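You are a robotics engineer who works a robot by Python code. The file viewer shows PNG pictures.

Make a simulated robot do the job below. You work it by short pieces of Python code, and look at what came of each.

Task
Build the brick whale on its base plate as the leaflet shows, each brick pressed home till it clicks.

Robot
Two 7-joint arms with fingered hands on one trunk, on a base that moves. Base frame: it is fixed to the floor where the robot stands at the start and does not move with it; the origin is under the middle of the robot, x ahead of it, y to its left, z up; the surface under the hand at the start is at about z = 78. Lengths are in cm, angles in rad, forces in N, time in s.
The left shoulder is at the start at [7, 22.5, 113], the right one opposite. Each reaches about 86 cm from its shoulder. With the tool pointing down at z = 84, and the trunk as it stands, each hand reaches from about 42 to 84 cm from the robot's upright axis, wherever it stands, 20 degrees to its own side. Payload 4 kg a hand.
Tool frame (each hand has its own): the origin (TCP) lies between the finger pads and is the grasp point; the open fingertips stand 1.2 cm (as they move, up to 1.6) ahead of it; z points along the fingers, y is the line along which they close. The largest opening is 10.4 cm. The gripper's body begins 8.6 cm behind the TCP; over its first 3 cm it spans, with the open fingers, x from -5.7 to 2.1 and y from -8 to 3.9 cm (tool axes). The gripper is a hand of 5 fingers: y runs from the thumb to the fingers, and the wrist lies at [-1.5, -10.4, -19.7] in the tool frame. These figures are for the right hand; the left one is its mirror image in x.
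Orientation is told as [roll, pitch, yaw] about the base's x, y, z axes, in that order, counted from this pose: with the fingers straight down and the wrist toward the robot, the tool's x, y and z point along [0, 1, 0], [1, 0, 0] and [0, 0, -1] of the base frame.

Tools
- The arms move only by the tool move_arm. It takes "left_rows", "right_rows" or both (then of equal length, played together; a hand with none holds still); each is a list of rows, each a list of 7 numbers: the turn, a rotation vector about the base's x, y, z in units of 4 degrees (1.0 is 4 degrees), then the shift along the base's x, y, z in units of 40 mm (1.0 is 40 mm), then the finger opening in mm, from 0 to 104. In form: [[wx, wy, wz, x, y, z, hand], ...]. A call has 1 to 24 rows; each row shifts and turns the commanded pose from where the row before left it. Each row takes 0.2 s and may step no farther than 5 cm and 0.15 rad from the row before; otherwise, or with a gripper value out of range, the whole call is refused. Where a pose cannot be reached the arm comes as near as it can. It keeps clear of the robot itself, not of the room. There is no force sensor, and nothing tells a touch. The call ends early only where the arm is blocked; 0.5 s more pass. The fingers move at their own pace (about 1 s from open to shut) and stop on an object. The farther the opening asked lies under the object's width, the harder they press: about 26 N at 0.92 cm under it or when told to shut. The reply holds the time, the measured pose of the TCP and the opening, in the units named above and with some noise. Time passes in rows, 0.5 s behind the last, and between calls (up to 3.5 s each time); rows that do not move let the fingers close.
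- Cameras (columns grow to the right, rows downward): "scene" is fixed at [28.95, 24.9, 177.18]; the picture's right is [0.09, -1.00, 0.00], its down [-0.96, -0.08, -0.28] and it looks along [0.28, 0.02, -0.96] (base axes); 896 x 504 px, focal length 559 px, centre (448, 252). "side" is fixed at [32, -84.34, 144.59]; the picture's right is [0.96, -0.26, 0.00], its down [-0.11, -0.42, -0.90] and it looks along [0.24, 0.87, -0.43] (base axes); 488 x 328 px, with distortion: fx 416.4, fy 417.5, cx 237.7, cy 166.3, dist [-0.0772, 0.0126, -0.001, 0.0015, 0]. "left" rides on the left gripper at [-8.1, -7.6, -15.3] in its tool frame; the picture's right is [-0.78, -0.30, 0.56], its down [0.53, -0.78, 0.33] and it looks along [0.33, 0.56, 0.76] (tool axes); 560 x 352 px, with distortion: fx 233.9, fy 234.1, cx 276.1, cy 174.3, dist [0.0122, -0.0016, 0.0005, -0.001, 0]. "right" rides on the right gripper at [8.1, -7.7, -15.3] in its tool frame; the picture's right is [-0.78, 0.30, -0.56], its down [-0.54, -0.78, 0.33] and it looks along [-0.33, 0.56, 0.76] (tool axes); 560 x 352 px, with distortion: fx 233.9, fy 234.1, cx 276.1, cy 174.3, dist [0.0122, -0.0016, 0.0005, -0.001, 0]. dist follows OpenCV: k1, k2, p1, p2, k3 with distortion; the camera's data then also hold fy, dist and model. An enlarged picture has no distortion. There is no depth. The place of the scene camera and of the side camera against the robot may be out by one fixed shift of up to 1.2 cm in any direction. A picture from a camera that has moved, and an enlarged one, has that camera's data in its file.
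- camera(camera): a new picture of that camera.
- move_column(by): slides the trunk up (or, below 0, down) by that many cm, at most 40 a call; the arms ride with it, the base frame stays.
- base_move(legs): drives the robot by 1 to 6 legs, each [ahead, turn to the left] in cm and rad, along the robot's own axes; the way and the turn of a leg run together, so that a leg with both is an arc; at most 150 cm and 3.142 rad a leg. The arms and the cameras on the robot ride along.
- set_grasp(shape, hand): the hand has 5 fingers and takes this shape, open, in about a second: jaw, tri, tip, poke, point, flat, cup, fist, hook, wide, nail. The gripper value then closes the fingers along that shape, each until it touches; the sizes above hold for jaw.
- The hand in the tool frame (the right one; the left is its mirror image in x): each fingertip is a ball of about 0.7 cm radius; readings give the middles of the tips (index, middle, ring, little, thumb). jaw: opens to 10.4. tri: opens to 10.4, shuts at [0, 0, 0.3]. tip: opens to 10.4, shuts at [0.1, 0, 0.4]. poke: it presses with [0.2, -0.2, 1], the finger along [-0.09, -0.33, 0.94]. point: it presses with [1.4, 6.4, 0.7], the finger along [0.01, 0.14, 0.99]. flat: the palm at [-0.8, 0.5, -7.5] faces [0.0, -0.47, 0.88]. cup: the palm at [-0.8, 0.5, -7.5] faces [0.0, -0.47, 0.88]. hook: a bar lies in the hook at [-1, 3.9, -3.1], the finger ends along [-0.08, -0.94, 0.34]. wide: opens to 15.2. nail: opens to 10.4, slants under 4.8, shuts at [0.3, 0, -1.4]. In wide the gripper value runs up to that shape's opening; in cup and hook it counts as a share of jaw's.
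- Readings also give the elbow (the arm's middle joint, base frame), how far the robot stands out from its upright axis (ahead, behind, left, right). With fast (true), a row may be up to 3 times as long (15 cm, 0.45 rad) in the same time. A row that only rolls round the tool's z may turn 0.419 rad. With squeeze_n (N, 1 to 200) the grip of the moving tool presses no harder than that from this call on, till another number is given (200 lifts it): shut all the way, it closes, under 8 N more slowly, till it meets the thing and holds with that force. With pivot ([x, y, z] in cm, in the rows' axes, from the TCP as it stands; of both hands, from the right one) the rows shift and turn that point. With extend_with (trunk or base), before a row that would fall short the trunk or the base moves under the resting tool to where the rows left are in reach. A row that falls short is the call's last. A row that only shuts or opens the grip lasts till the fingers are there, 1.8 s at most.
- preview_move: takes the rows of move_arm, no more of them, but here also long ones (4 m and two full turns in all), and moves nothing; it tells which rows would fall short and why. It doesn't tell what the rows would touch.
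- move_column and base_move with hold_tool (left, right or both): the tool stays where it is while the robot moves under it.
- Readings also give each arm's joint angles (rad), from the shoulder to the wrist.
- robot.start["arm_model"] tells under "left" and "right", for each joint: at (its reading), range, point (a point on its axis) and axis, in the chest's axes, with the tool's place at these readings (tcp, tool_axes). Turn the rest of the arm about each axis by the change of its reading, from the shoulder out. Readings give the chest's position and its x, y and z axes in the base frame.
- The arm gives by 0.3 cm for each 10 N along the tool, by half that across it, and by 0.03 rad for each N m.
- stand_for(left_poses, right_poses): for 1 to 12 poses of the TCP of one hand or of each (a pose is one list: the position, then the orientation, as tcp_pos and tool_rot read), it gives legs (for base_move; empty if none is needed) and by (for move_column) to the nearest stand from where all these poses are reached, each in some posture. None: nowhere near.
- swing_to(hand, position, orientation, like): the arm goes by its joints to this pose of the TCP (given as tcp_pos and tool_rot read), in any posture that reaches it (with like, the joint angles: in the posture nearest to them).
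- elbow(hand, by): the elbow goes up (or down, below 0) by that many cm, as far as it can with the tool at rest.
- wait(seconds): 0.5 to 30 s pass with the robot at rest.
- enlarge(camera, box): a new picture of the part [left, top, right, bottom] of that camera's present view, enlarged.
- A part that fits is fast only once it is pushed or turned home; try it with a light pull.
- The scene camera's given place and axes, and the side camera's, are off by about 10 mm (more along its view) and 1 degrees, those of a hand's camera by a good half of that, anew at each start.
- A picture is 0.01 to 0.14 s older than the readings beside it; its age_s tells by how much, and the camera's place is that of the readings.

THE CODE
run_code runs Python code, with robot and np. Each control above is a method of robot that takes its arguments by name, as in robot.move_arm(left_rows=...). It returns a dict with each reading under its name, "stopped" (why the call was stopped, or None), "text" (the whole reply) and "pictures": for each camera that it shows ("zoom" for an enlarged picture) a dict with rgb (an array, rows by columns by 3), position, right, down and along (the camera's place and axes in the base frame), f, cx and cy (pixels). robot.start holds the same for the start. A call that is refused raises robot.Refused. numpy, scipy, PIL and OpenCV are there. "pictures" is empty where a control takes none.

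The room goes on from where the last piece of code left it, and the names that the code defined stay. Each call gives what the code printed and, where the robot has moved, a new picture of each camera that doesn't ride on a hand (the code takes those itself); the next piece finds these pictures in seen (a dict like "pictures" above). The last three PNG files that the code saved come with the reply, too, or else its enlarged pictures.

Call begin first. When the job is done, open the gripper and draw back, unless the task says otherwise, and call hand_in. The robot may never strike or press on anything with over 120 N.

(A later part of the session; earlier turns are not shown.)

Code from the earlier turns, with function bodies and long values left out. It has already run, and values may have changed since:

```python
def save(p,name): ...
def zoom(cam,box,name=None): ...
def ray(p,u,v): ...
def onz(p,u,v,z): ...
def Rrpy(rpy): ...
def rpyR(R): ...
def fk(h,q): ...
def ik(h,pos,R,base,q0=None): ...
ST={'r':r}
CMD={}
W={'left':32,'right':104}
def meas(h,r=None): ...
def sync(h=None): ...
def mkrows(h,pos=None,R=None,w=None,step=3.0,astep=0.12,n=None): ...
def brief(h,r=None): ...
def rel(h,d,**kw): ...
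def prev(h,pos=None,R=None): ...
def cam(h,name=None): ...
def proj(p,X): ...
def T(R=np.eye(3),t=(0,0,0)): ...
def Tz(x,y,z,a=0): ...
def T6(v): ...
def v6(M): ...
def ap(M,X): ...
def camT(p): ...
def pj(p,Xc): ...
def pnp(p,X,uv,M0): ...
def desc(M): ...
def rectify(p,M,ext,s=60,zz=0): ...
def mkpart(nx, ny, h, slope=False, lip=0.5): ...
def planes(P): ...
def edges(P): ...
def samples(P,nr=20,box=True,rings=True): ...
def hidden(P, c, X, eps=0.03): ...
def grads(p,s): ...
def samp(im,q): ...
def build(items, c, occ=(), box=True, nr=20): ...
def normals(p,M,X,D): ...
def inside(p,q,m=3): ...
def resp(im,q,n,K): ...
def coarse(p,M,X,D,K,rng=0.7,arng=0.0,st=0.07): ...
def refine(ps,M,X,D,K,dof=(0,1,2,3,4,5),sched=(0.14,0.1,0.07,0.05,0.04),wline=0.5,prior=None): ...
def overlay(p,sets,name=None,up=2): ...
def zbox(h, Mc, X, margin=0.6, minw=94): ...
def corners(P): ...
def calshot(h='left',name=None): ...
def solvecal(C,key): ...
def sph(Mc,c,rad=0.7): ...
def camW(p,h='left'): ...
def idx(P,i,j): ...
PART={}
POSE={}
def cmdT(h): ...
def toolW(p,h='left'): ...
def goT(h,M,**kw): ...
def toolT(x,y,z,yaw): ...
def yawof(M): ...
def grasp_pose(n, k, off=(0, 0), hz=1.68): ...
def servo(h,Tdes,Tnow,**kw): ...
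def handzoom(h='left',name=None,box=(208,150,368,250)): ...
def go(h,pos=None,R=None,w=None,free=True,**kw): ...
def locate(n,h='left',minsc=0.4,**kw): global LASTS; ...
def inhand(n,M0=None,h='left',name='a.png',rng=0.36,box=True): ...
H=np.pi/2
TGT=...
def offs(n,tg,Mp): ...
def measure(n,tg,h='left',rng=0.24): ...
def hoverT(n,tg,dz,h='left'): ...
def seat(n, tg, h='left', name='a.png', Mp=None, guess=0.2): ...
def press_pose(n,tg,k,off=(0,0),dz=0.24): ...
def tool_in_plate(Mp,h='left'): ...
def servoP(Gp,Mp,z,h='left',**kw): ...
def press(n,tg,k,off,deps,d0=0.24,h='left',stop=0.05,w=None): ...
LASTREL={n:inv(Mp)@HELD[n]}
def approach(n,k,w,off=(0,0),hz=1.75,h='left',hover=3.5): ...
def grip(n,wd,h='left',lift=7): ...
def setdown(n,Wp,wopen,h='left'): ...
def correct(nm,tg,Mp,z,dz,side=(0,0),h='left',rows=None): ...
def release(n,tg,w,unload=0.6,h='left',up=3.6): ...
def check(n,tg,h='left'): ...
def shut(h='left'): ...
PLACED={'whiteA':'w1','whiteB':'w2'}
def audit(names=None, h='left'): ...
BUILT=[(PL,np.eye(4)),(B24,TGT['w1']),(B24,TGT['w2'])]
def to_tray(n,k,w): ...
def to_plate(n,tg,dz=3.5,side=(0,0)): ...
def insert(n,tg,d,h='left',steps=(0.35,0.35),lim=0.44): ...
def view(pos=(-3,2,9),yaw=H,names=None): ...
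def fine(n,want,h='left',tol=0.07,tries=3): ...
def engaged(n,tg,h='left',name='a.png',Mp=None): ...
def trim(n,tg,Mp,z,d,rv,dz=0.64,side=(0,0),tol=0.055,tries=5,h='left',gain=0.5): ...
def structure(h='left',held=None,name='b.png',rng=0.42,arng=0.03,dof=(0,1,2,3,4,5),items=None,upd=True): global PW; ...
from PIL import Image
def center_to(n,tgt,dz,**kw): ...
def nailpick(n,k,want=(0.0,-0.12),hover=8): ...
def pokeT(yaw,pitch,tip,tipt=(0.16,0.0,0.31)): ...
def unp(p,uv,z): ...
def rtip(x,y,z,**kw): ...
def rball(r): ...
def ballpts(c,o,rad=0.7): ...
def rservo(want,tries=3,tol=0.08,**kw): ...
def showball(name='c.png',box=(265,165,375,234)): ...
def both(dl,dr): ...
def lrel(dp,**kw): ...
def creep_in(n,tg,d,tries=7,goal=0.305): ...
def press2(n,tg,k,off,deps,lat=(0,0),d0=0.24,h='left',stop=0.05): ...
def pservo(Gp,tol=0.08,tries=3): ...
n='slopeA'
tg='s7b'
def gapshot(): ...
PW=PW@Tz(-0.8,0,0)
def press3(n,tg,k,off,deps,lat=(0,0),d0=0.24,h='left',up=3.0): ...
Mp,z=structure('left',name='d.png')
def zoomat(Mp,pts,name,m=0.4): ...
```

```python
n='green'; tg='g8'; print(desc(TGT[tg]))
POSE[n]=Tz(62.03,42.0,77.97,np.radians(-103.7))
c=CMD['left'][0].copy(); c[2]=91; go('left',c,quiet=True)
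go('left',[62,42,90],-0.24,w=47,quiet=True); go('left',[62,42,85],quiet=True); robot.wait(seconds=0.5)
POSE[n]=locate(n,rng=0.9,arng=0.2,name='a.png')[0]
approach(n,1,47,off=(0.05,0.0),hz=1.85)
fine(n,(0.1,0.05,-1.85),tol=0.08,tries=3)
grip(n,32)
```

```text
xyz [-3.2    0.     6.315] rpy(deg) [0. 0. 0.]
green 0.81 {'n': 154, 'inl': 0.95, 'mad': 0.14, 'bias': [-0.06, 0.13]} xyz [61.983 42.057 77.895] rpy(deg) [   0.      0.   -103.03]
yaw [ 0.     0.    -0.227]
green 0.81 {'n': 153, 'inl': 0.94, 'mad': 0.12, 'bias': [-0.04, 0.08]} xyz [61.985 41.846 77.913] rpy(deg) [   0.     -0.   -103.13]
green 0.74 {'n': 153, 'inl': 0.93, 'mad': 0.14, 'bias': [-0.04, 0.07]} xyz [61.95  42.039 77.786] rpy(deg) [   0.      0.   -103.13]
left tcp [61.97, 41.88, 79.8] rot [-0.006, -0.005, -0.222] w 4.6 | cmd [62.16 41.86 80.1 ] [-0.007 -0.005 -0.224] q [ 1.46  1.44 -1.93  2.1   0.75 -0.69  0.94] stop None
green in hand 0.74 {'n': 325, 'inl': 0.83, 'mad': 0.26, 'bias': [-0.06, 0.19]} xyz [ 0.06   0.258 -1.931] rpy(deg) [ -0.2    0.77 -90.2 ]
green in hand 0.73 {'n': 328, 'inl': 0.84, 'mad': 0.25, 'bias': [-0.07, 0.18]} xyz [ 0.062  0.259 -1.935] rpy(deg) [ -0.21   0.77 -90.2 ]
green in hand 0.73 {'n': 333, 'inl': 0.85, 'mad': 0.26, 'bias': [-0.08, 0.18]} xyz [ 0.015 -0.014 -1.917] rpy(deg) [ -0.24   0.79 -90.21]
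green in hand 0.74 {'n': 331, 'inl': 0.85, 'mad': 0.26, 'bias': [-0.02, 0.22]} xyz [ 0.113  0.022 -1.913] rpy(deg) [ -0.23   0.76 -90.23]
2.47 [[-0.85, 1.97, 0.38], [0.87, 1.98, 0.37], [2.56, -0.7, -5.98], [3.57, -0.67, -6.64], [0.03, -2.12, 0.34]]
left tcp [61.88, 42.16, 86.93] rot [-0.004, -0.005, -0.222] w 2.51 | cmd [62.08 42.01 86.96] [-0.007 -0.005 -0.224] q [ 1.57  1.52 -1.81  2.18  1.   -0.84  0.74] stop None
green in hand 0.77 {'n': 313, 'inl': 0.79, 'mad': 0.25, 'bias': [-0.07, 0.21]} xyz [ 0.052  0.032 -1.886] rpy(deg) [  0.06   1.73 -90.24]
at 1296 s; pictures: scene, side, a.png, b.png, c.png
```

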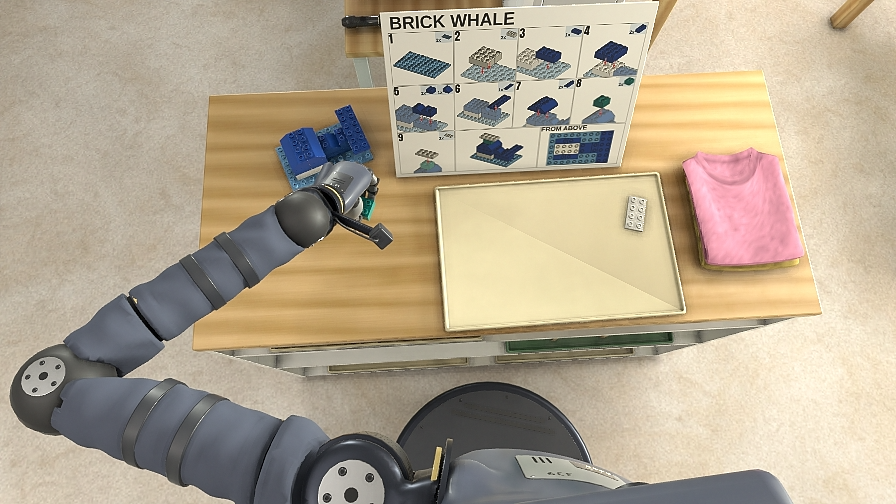

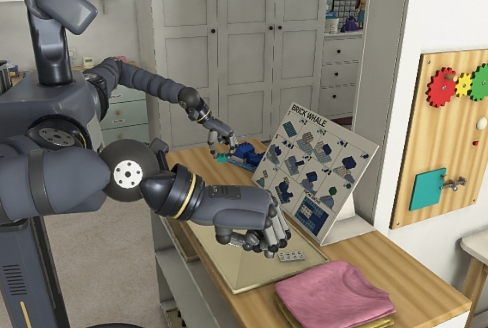

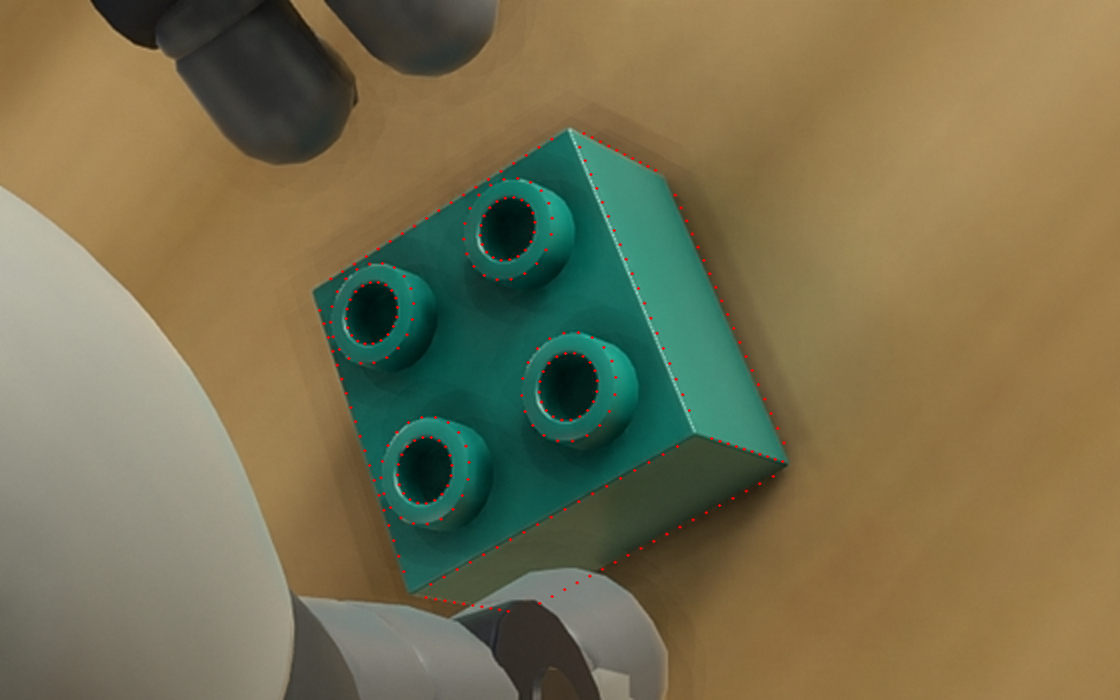

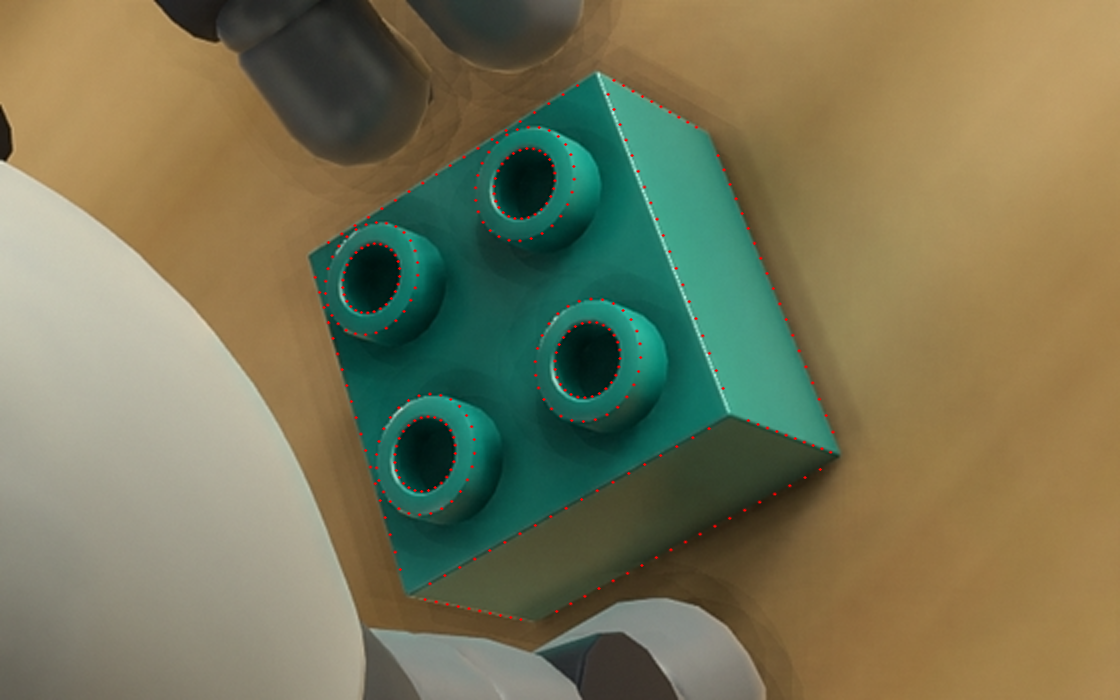

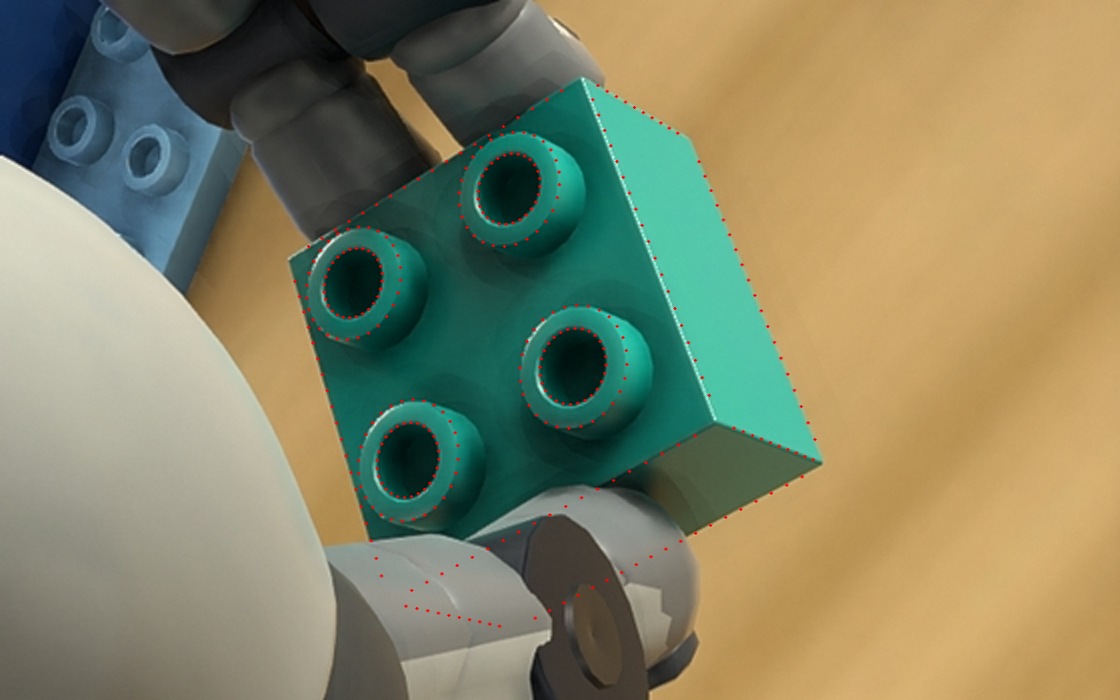

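```python
Mp,z,d,rv=to_plate(n,tg,dz=2.5)
correct(n,tg,Mp,z,1.2); Mp,z,d,rv=measure(n,tg)
correct(n,tg,Mp,z,0.75); Mp,z,d,rv=measure(n,tg)
Mp,z,d,rv=trim(n,tg,Mp,z,d,rv,dz=0.62)
Mp,z,d,rv=creep_in(n,tg,d,tries=8)
```

```text
[73.075 54.817 88.774] [-0.03   0.001  0.532]
left tcp [72.82, 54.84, 88.63] rot [-0.031, -0.001, 0.53] w 2.5 | cmd [73.08 54.82 88.77] [-0.03   0.001  0.532] q [ 1.61  1.33 -1.78  1.71  0.96 -1.09  1.22] stop None
green in hand 0.74 {'n': 306, 'inl': 0.76, 'mad': 0.29, 'bias': [-0.03, 0.24]} xyz [ 0.057  0.051 -1.88 ] rpy(deg) [ -0.48   1.16 -90.89]
structure 0.87 {'n': 1024, 'inl': 0.9, 'mad': 0.19, 'bias': [-0.0, 0.07]} xyz [74.645 52.154 78.067] rpy(deg) [ -0.14  -0.04 -59.79]
  OFFSET (plate axes) cm [ 0.122 -0.212  2.405] deg [-0.33 -0.48 -0.73]
green in hand 0.7 {'n': 302, 'inl': 0.75, 'mad': 0.31, 'bias': [-0.04, 0.3]} xyz [ 0.055  0.048 -1.873] rpy(deg) [ -0.47   1.14 -90.94]
structure 0.89 {'n': 1020, 'inl': 0.92, 'mad': 0.19, 'bias': [-0.02, 0.08]} xyz [74.68  52.195 78.066] rpy(deg) [ -0.08  -0.01 -59.78]
  OFFSET (plate axes) cm [-0.118  0.063  1.387] deg [-0.14 -0.07 -0.25]
green in hand 0.73 {'n': 301, 'inl': 0.75, 'mad': 0.28, 'bias': [-0.03, 0.24]} xyz [ 0.057  0.017 -1.877] rpy(deg) [ -0.47   1.11 -90.5 ]
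structure 0.87 {'n': 984, 'inl': 0.91, 'mad': 0.18, 'bias': [-0.02, 0.06]} xyz [74.691 52.207 78.175] rpy(deg) [ -0.01  -0.06 -59.73]
  OFFSET (plate axes) cm [0.085 0.    0.642] deg [-0.16 -0.08  0.68]
green in hand 0.71 {'n': 302, 'inl': 0.75, 'mad': 0.27, 'bias': [-0.04, 0.23]} xyz [ 0.054  0.014 -1.875] rpy(deg) [ -0.5    1.1  -90.51]
structure 0.86 {'n': 986, 'inl': 0.9, 'mad': 0.18, 'bias': [0.0, 0.06]} xyz [74.659 52.153 78.181] rpy(deg) [ -0.05  -0.01 -59.78]
  OFFSET (plate axes) cm [ 0.038 -0.081  0.622] deg [-0.22 -0.09  0.67]
green in hand 0.71 {'n': 299, 'inl': 0.75, 'mad': 0.26, 'bias': [-0.05, 0.21]} xyz [ 0.056  0.015 -1.877] rpy(deg) [ -0.48   1.1  -90.52]
structure 0.84 {'n': 988, 'inl': 0.91, 'mad': 0.18, 'bias': [0.02, 0.06]} xyz [74.665 52.277 78.08 ] rpy(deg) [ -0.1   -0.05 -59.74]
  OFFSET (plate axes) cm [-0.069  0.01   0.501] deg [0.01 0.34 0.15]
green in hand 0.72 {'n': 299, 'inl': 0.75, 'mad': 0.27, 'bias': [-0.04, 0.23]} xyz [ 0.056  0.014 -1.876] rpy(deg) [ -0.49   1.1  -90.52]
structure 0.87 {'n': 989, 'inl': 0.91, 'mad': 0.18, 'bias': [-0.01, 0.08]} xyz [74.672 52.076 78.015] rpy(deg) [ -0.08  -0.02 -59.69]
  OFFSET (plate axes) cm [-0.045  0.027  0.671] deg [0.02 0.33 0.17]
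green in hand 0.71 {'n': 301, 'inl': 0.75, 'mad': 0.28, 'bias': [-0.05, 0.21]} xyz [ 0.056  0.015 -1.877] rpy(deg) [ -0.49   1.1  -90.52]
structure 0.84 {'n': 972, 'inl': 0.89, 'mad': 0.18, 'bias': [-0.01, 0.1]} xyz [74.76  52.134 78.009] rpy(deg) [  0.04   0.02 -59.77]
  OFFSET (plate axes) cm [0.008 0.009 0.389] deg [0.01 0.36 0.16]
green in hand 0.71 {'n': 303, 'inl': 0.74, 'mad': 0.29, 'bias': [-0.03, 0.27]} xyz [ 0.062  0.026 -1.873] rpy(deg) [ -0.44   1.33 -90.67]
structure 0.87 {'n': 992, 'inl': 0.89, 'mad': 0.19, 'bias': [0.0, 0.08]} xyz [74.67  52.017 78.045] rpy(deg) [ -0.13  -0.03 -59.79]
  OFFSET (plate axes) cm [-0.046  0.038  0.308] deg [ 0.06  0.58 -0.01]
at 1312 s; pictures: scene, side, a.png, b.png
```

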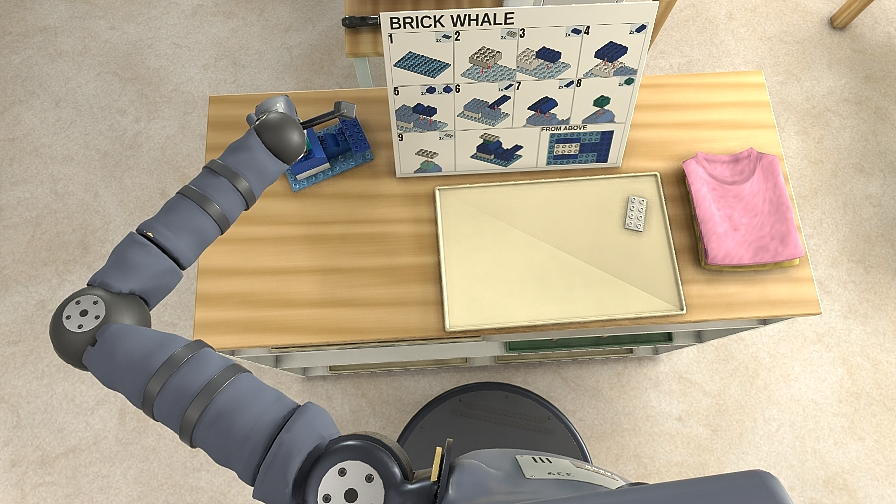

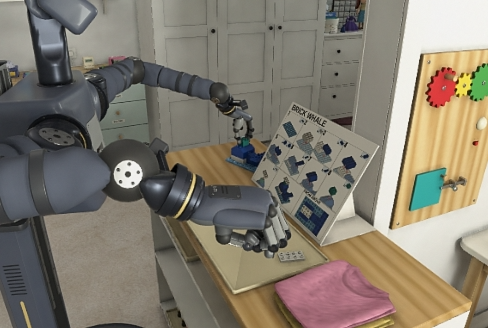

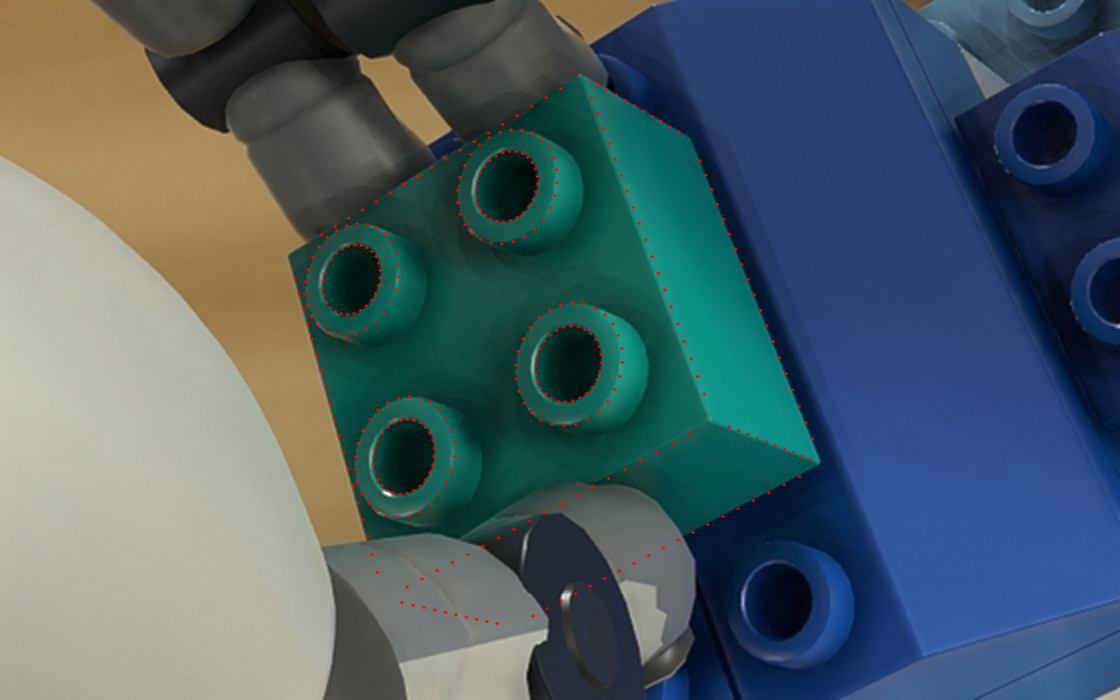

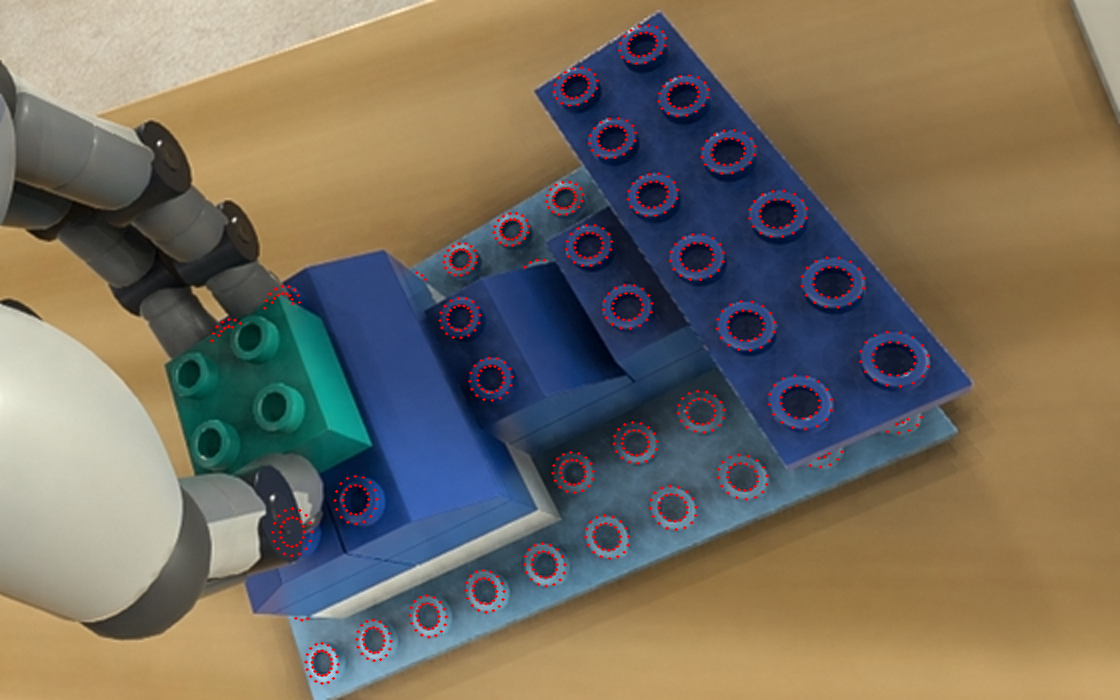

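```python
import inspect
n='green';tg='g8'
Mp,z,d,rv=measure(n,tg)
for i in range(3):
    rel('left',[0,0,-0.35],n=2,free=False,quiet=True); Mp,z,d,rv=measure(n,tg)
    print('cmd-meas',CMD['left'][0]-meas('left')[0])
    if d[2]<0.03 or np.abs(rv[:2]).max()>3 or np.abs(d[:2]).max()>0.2: break
```

```text
green in hand 0.72 {'n': 300, 'inl': 0.75, 'mad': 0.28, 'bias': [-0.02, 0.24]} xyz [ 0.063  0.029 -1.875] rpy(deg) [ -0.43   1.36 -90.68]
structure 0.86 {'n': 977, 'inl': 0.89, 'mad': 0.18, 'bias': [0.02, 0.08]} xyz [74.67  52.018 78.046] rpy(deg) [ -0.13  -0.03 -59.8 ]
  OFFSET (plate axes) cm [-0.048  0.038  0.306] deg [ 0.07  0.61 -0.02]
green in hand 0.75 {'n': 304, 'inl': 0.76, 'mad': 0.28, 'bias': [-0.04, 0.21]} xyz [ 0.051  0.041 -1.829] rpy(deg) [ -0.64   1.73 -90.69]
structure 0.83 {'n': 995, 'inl': 0.89, 'mad': 0.18, 'bias': [0.0, 0.06]} xyz [74.56  52.071 78.024] rpy(deg) [  0.     0.03 -59.75]
  OFFSET (plate axes) cm [-0.046  0.032  0.269] deg [ 0.    0.95 -0.02]
cmd-meas [ 0.284 -0.109 -0.141]
green in hand 0.74 {'n': 305, 'inl': 0.76, 'mad': 0.27, 'bias': [-0.06, 0.21]} xyz [ 0.056  0.072 -1.799] rpy(deg) [ -0.62   2.45 -90.8 ]
structure 0.87 {'n': 978, 'inl': 0.9, 'mad': 0.18, 'bias': [0.02, 0.09]} xyz [74.794 51.979 78.073] rpy(deg) [  0.    -0.04 -59.8 ]
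  OFFSET (plate axes) cm [-0.047  0.04   0.223] deg [ 0.15  1.61 -0.12]
cmd-meas [ 0.164 -0.059 -0.481]
green in hand 0.72 {'n': 308, 'inl': 0.73, 'mad': 0.34, 'bias': [-0.05, 0.28]} xyz [ 0.039  0.058 -1.768] rpy(deg) [ -0.73   1.46 -90.62]
structure 0.83 {'n': 989, 'inl': 0.88, 'mad': 0.18, 'bias': [-0.01, 0.08]} xyz [74.694 52.093 78.121] rpy(deg) [  0.04   0.04 -59.75]
  OFFSET (plate axes) cm [-0.04   0.039 -0.052] deg [ 0.3   0.44 -0.05]
cmd-meas [ 0.214 -0.099 -0.581]
at 1316 s; pictures: scene, side, a.png, b.png
```

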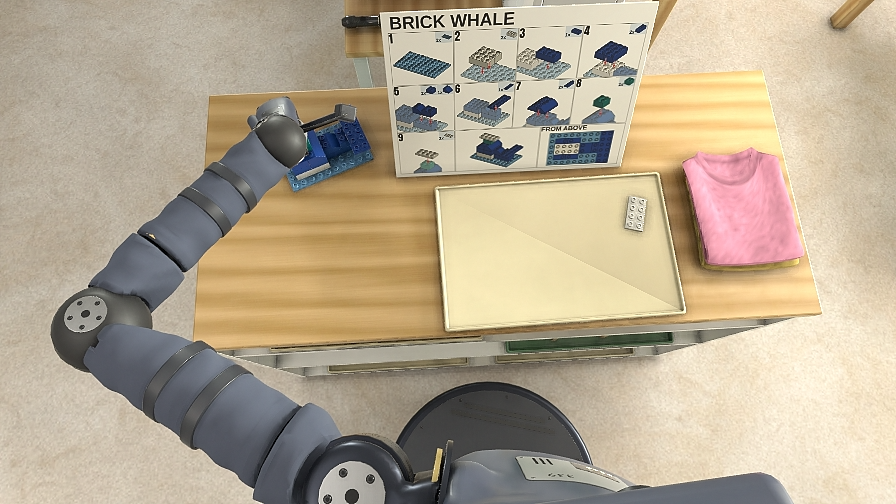

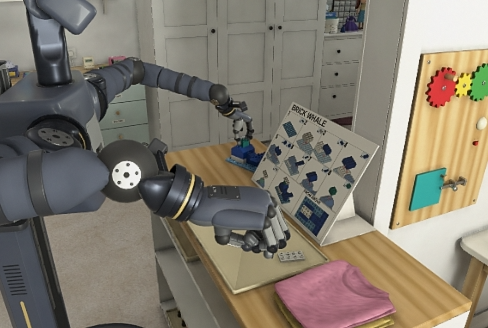

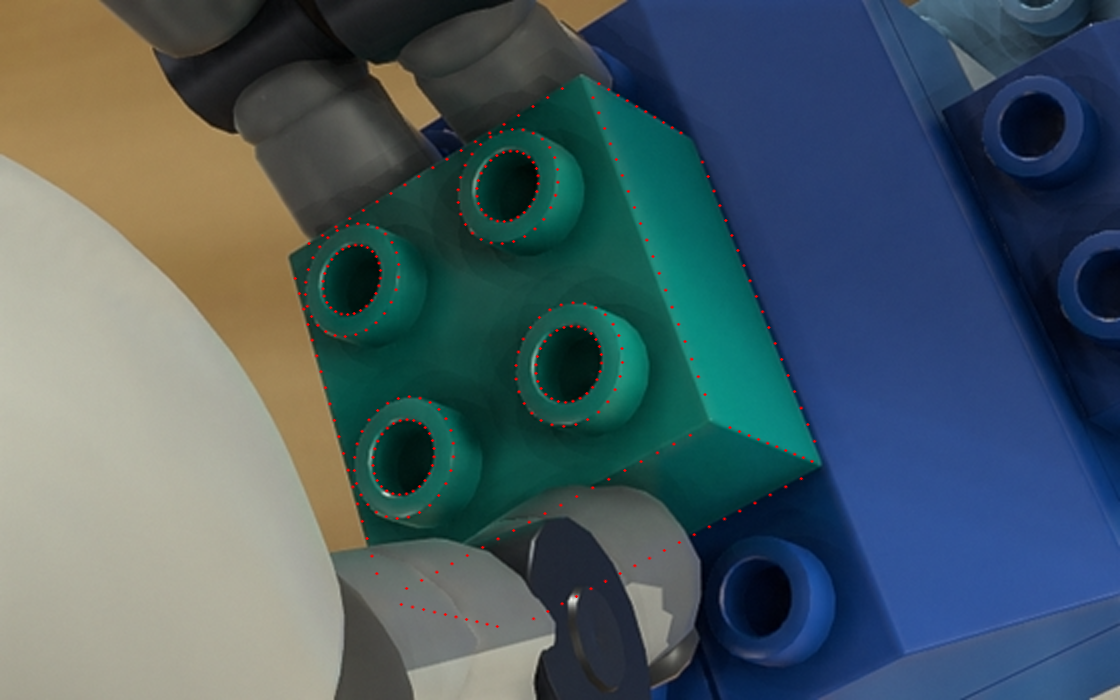

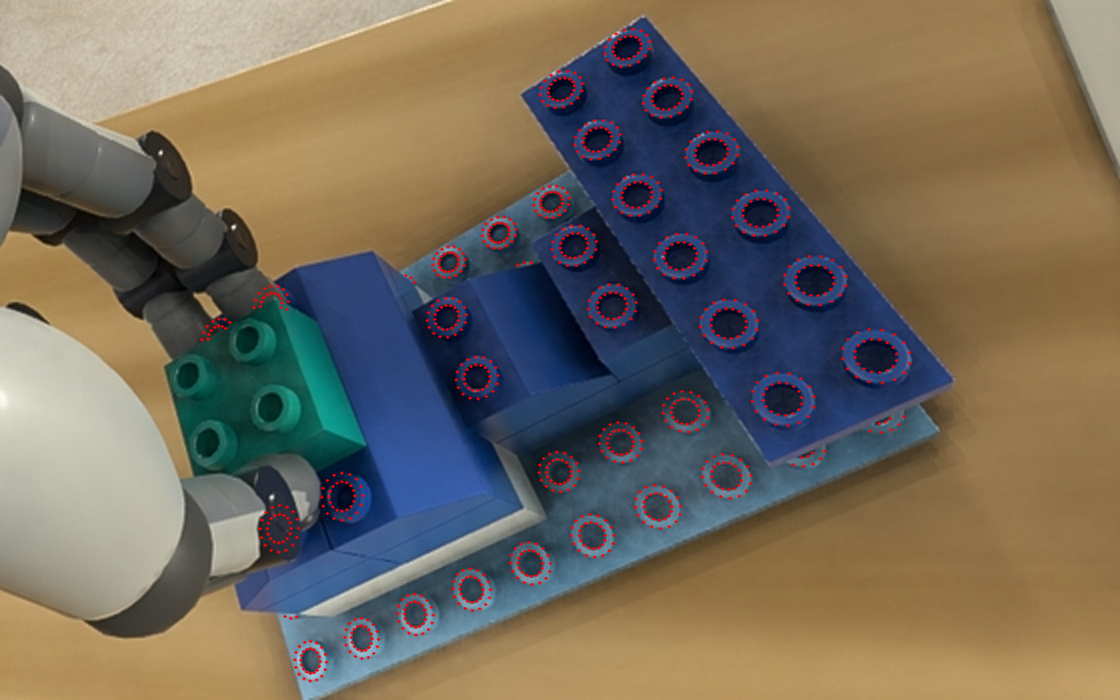

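```python
rel('left',[0,0,-0.3],n=2,free=False,quiet=True); Mp,z,d,rv=measure(n,tg)
d,rv=release(n,tg,47,unload=0.95)
```

```text
green in hand 0.73 {'n': 299, 'inl': 0.72, 'mad': 0.3, 'bias': [-0.04, 0.21]} xyz [ 0.041  0.058 -1.731] rpy(deg) [ -0.88   1.52 -90.64]
structure 0.82 {'n': 989, 'inl': 0.88, 'mad': 0.19, 'bias': [0.01, 0.09]} xyz [74.607 52.122 78.057] rpy(deg) [ -0.03   0.05 -59.81]
  OFFSET (plate axes) cm [-0.036  0.04  -0.054] deg [ 0.32  0.44 -0.05]
structure 0.85 {'n': 984, 'inl': 0.88, 'mad': 0.18, 'bias': [0.01, 0.09]} xyz [74.608 52.123 78.057] rpy(deg) [ -0.01   0.06 -59.82]
structure 0.76 {'n': 1033, 'inl': 0.93, 'mad': 0.18, 'bias': [-0.02, 0.09]} xyz [74.587 52.171 78.058] rpy(deg) [ -0.09  -0.1  -59.18]
green in hand 0.79 {'n': 311, 'inl': 0.78, 'mad': 0.32, 'bias': [0.03, 0.24]} xyz [ 0.134  0.062 -5.531] rpy(deg) [ -0.34   1.26 -90.08]
  OFFSET (plate axes) cm [-0.023  0.032 -0.039] deg [ 0.41  0.35 -0.08]
at 1321 s; pictures: scene, side, b.png, a.png
```

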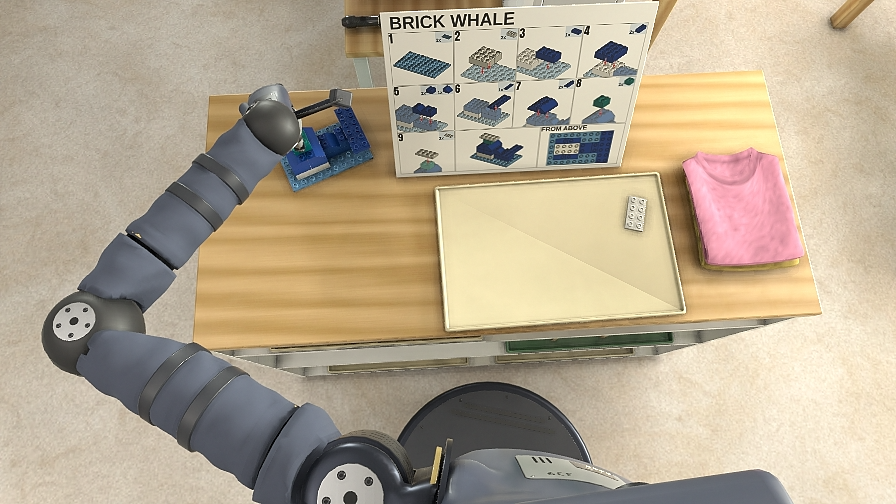

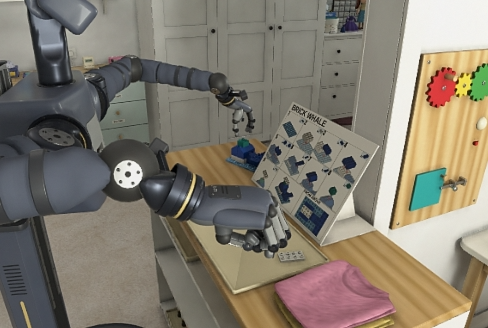

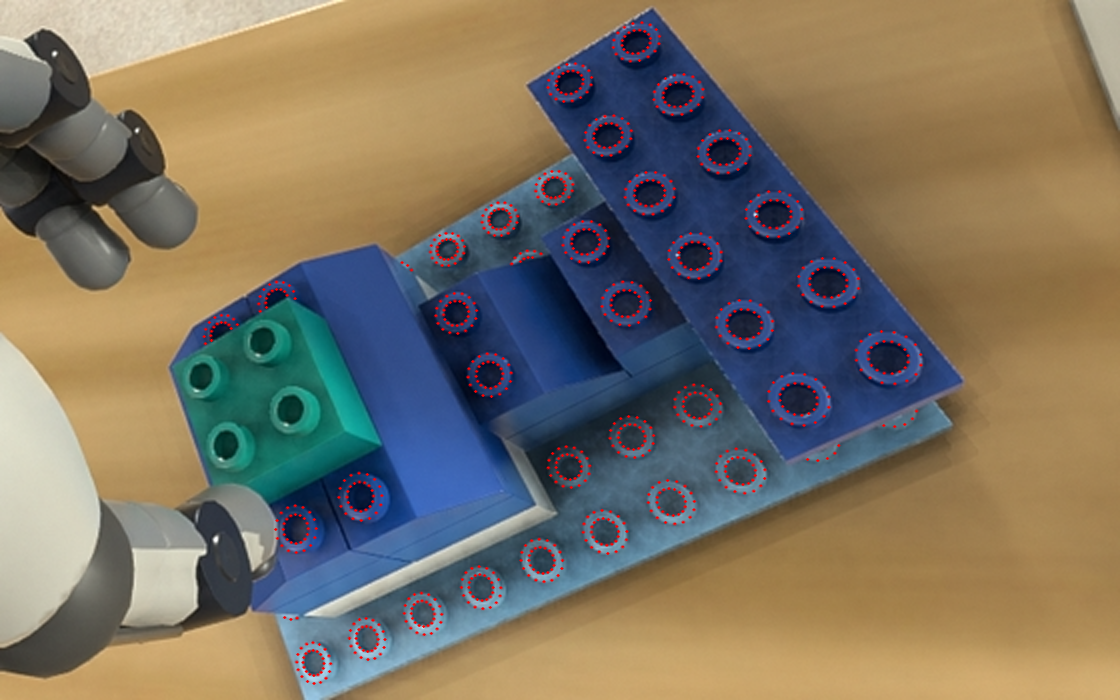

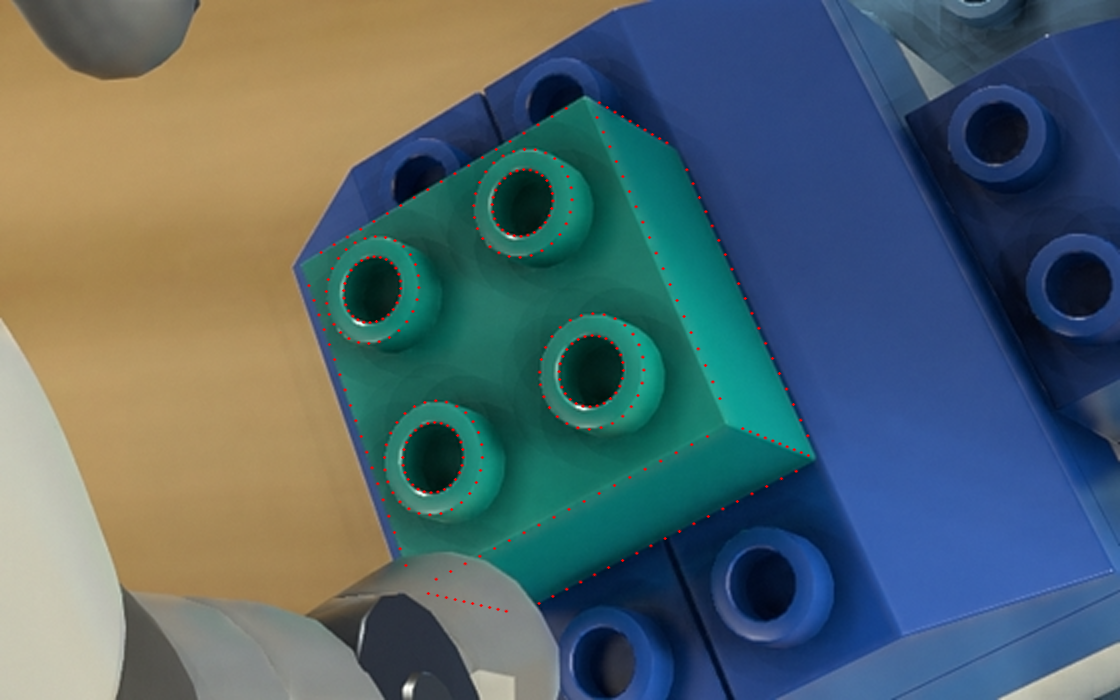

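```python
PLACED[n]=tg; BUILT.append((PART[n],TGT[tg]))
print(list(PLACED.items()))
c=CMD['left'][0].copy(); c[2]=95; go('left',c,quiet=True)
go('left',[60,40,95],0.0,quiet=True)
z=robot.enlarge(camera='scene',box=[385,60,645,180]); Image.fromarray(z['pictures']['zoom']['rgb']).save('a.png')
z=robot.enlarge(camera='scene',box=[395,120,545,180]); Image.fromarray(z['pictures']['zoom']['rgb']).save('b.png')
z=robot.enlarge(camera='scene',box=[260,90,400,200]); Image.fromarray(z['pictures']['zoom']['rgb']).save('c.png')
```

```text
[('whiteA', 'w1'), ('whiteB', 'w2'), ('blueA', 'b3'), ('blueB', 'b4a'), ('blueC', 'b4b'), ('slope2', 's5'), ('blue22', 'b5'), ('bplate', 'p6'), ('slopeB', 's7a'), ('slopeA', 's7b'), ('green', 'g8')]
at 1323 s; pictures: scene, side, a.png, b.png, c.png
```

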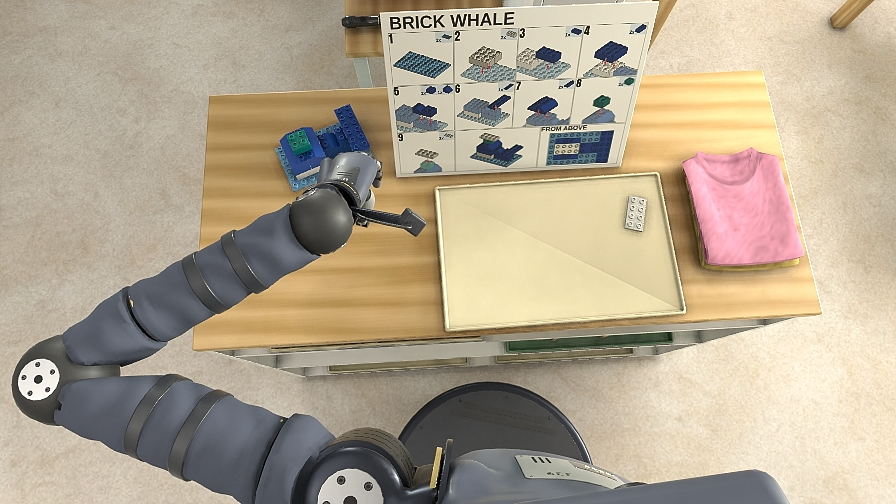

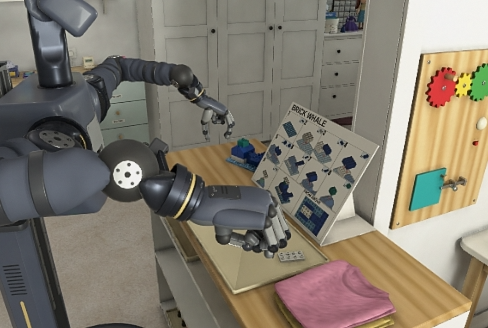

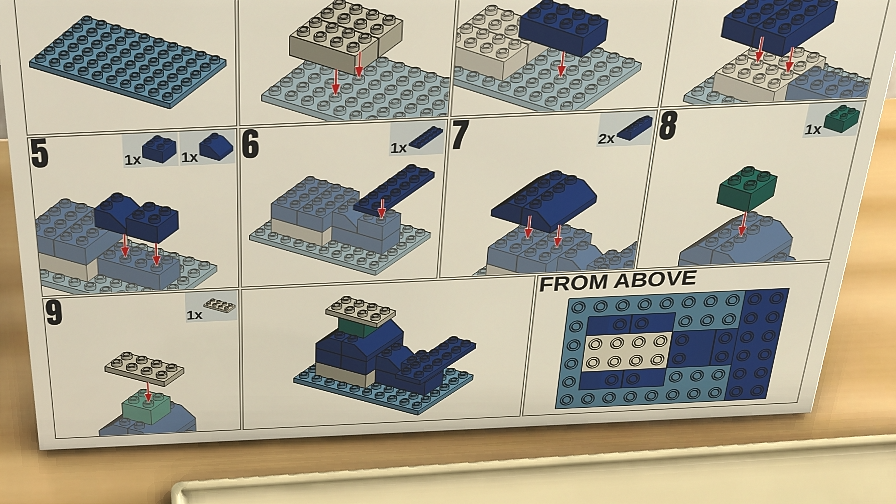

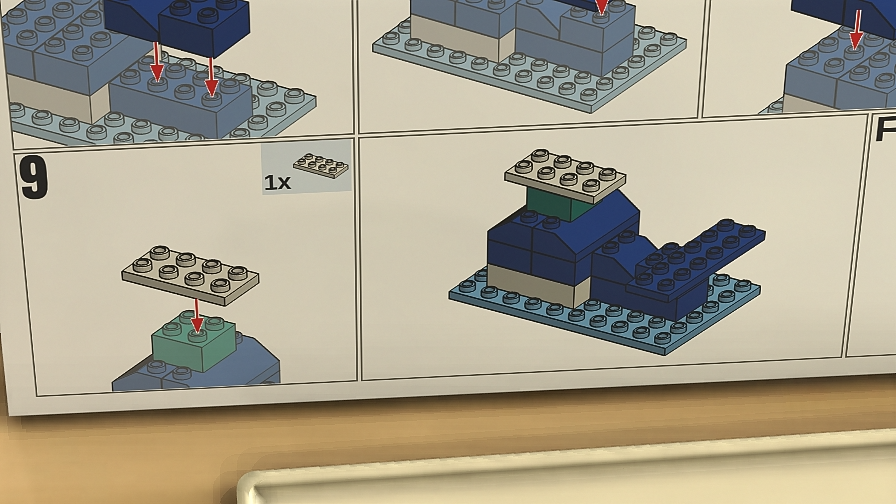

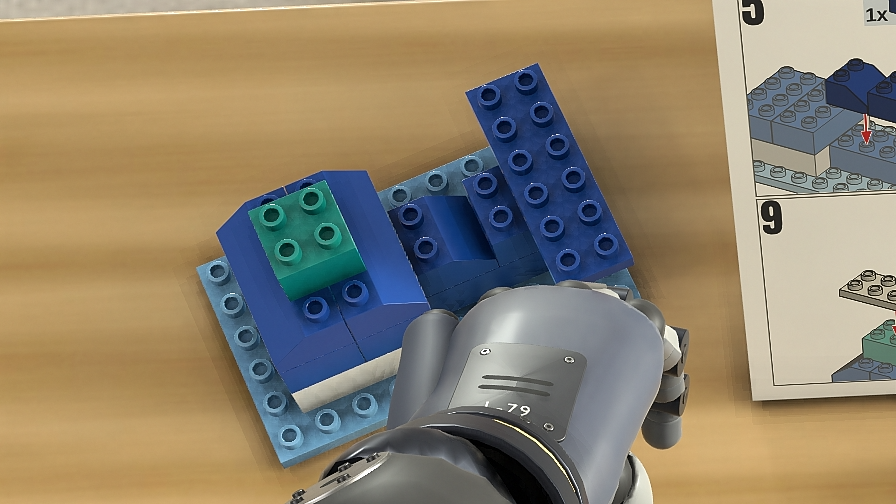

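```python
n='wplate'; tg='p9'
print(desc(POSE[n]), PART[n].get('h'), TGT[tg][:3,3], np.degrees(yawof(TGT[tg])))
G=grasp_pose(n,1,hz=-0.6); print(G[:3,3],rpyR(G[:3,:3]))
go('left',[60,22,95],-0.8,quiet=True)
r=robot.set_grasp(shape='nail',hand='left'); W['left']=104; ST['r']=r
go('left',[62,5,92],-1.45,w=43,quiet=True)
goT('left',Tz(0,0,8)@G,quiet=True); r=robot.wait(seconds=0.7); ST['r']=r; brief('left')
p=cam('left'); Image.fromarray(p['rgb']).save('b.png')
Wp,im,z,M=locate(n,rng=0.9,arng=0.09,name='a.png'); POSE[n]=Wp
```

```text
xyz [68.179 -6.187 78.361] rpy(deg) [  0.     0.   172.98] 0.64 [-3.2    0.     8.235] 0.0
[68.179 -6.187 77.761] [ 0.     0.    -1.693]
left tcp [67.82, -6.37, 85.79] rot [-0.002, 0.004, -1.694] w 4.27 | cmd [68.18 -6.19 85.76] [ 0.     0.    -1.693] q [ 1.4   0.06 -1.53  1.05  1.83 -1.   -0.74] stop None
wplate 0.82 {'n': 312, 'inl': 0.97, 'mad': 0.25, 'bias': [-0.21, 0.32]} xyz [68.273 -6.135 78.387] rpy(deg) [  0.     0.   172.93]
at 1331 s; pictures: scene, side, b.png, a.png
```

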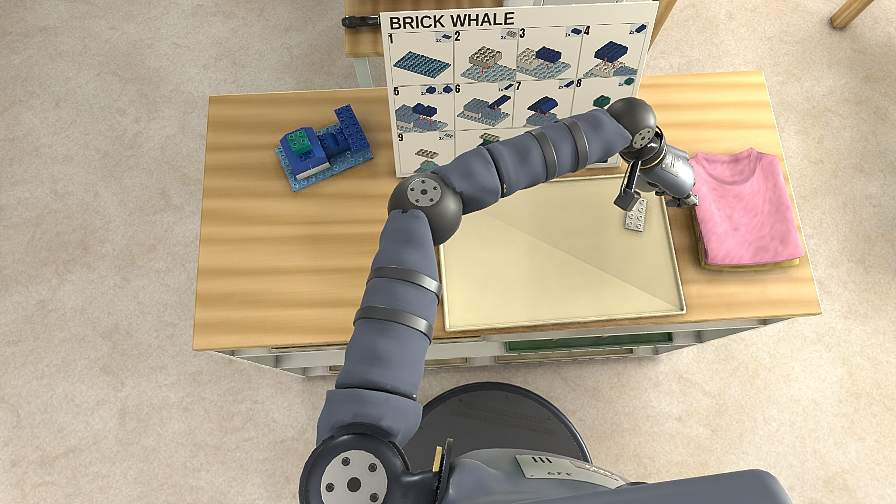

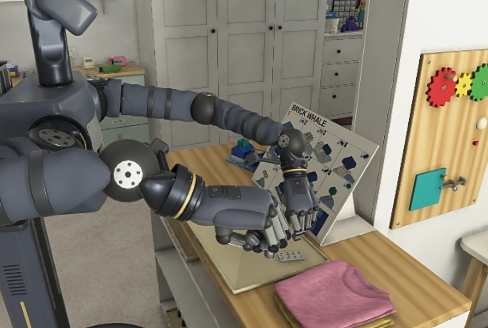

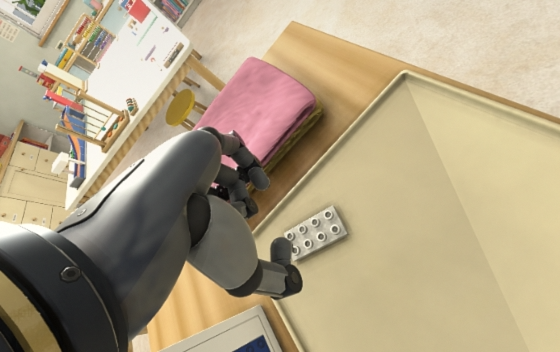

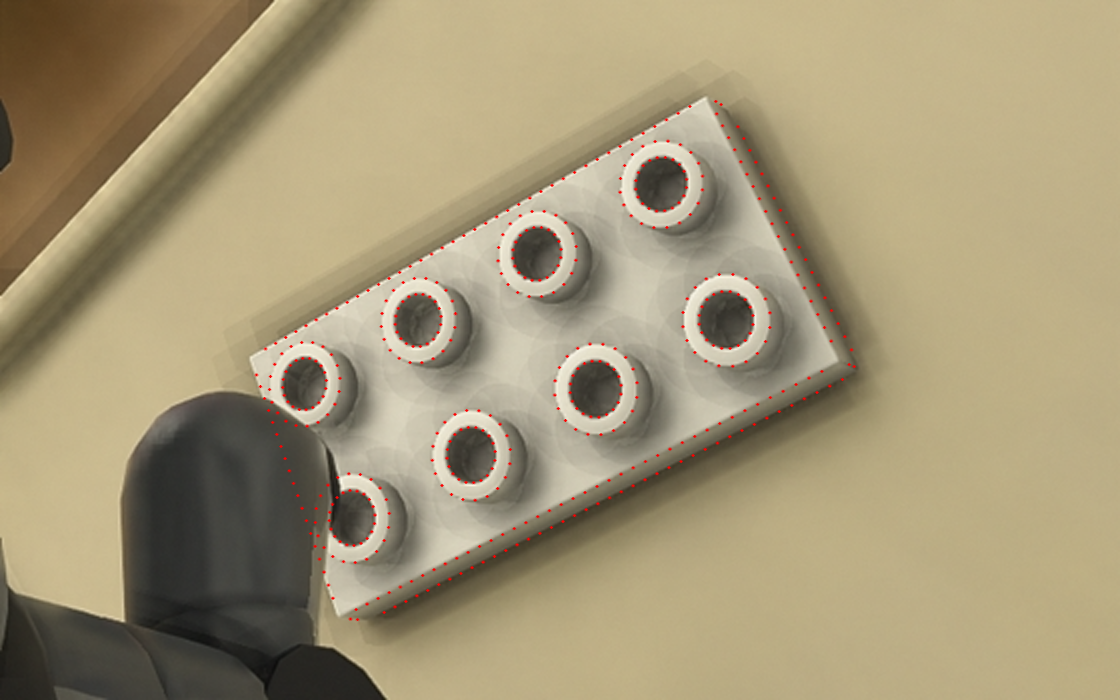

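```python
r=ST['r']; print(np.array(r['left_fingertips']))
z=robot.enlarge(camera='scene',box=[590,150,730,260]); Image.fromarray(z['pictures']['zoom']['rgb']).save('c.png')
p=cam('left'); Cw=camW(p,'left')
def ray_hit(p,Cw,uv,zz):
    v=np.array([(uv[0]-p['cx'])/p['f'],(uv[1]-p['cy'])/p['f'],1.0]); dd=Cw[:3,:3]@v; o=Cw[:3,3]; return o+dd*(zz-o[2])/dd[2]
for uv in [(405,72),(330,150),(255,232)]:
    print(uv,[ray_hit(p,Cw,uv,zz).round(2) for zz in (79,80)])
for uv in [(408,82),(335,157),(260,238)]:
    print(uv,ray_hit(p,Cw,uv,78.36).round(2))
```

```text
[[-0.11  2.79 -1.36]
 [ 0.93 -0.33 -4.74]
 [ 2.5  -0.68 -5.44]
 [ 3.57 -0.86 -6.23]
 [-0.12 -2.98 -1.48]]
(405, 72) [array([ 50.83, -14.33,  79.  ]), array([ 51.27, -13.59,  80.  ])]
(330, 150) [array([ 61.68, -12.76,  79.  ]), array([ 61.65, -12.09,  80.  ])]
(255, 232) [array([ 74.64, -10.47,  79.  ]), array([74.03, -9.9 , 80.  ])]
(408, 82) [ 51.2  -13.56  78.36]
(335, 157) [ 61.77 -12.02  78.36]
(260, 238) [74.69 -9.75 78.36]
at 1331 s; pictures: c.png
```

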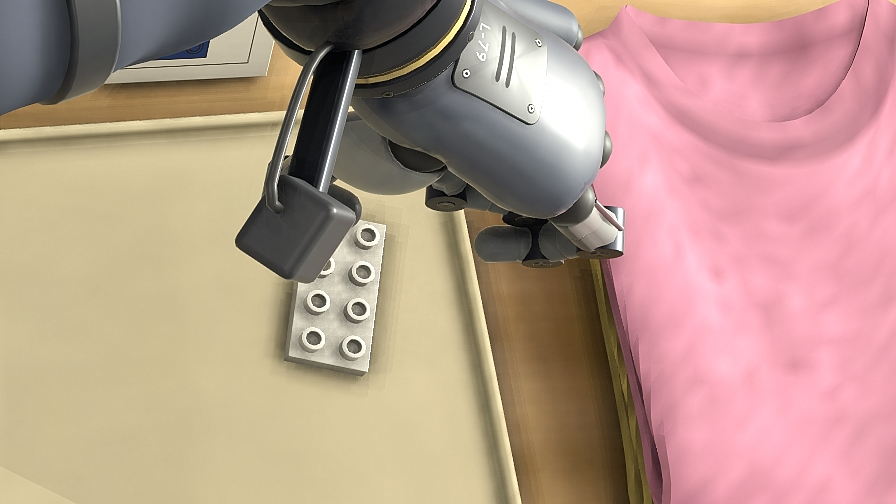

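```python
nailpick('wplate',1,want=(0.0,-0.12),hover=6)
```

```text
wplate 0.77 {'n': 301, 'inl': 0.91, 'mad': 0.24, 'bias': [-0.15, 0.33]} xyz [68.215 -6.119 78.364] rpy(deg) [  0.     0.   173.03]
left tcp [68.34, -6.26, 79.07] rot [0.007, -0.001, -1.692] w 4.27 | cmd [68.57 -6.22 79.17] [ 0.004 -0.003 -1.694] q [ 1.3   0.03 -1.57  0.95  1.83 -0.93 -0.86] stop None
wplate in hand 0.72 {'n': 525, 'inl': 0.78, 'mad': 0.38, 'bias': [-0.13, 0.29]} xyz [ 0.026 -0.08  -0.8  ] rpy(deg) [  0.08   0.15 -89.77]
wplate in hand 0.56 {'n': 471, 'inl': 0.66, 'mad': 0.4, 'bias': [0.02, 0.26]} xyz [ 0.048 -0.08  -0.123] rpy(deg) [  0.15  -0.29 -89.94]
wplate in hand 0.55 {'n': 447, 'inl': 0.63, 'mad': 0.42, 'bias': [-0.06, 0.27]} xyz [ 0.018 -0.074  0.106] rpy(deg) [  0.14  -0.17 -89.92]
wplate in hand 0.55 {'n': 452, 'inl': 0.64, 'mad': 0.43, 'bias': [-0.01, 0.32]} xyz [ 0.02  -0.071  0.104] rpy(deg) [  0.23  -0.14 -89.93]
wplate in hand 0.5 {'n': 399, 'inl': 0.58, 'mad': 0.42, 'bias': [-0.12, 0.26]} xyz [ 0.114 -0.12   0.58 ] rpy(deg) [  0.2   -0.28 -90.  ]
[[-0.17, 1.97, -1.5], [0.92, -0.47, -4.88], [2.5, -0.66, -5.62], [3.55, -0.73, -6.3], [-0.2, -2.34, -1.46]] 2.84
[[-0.23, 2.0, -1.45], [0.93, -0.31, -5.67], [2.46, -0.51, -6.41], [3.69, -0.6, -6.94], [-0.19, -2.24, -1.49]] 2.69
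wplate in hand 0.54 {'n': 430, 'inl': 0.63, 'mad': 0.32, 'bias': [-0.16, 0.29]} xyz [ 0.042 -0.102  0.541] rpy(deg) [ -0.62   4.54 -89.68]
at 1343 s; pictures: scene, side, b.png, a.png, c.png
```

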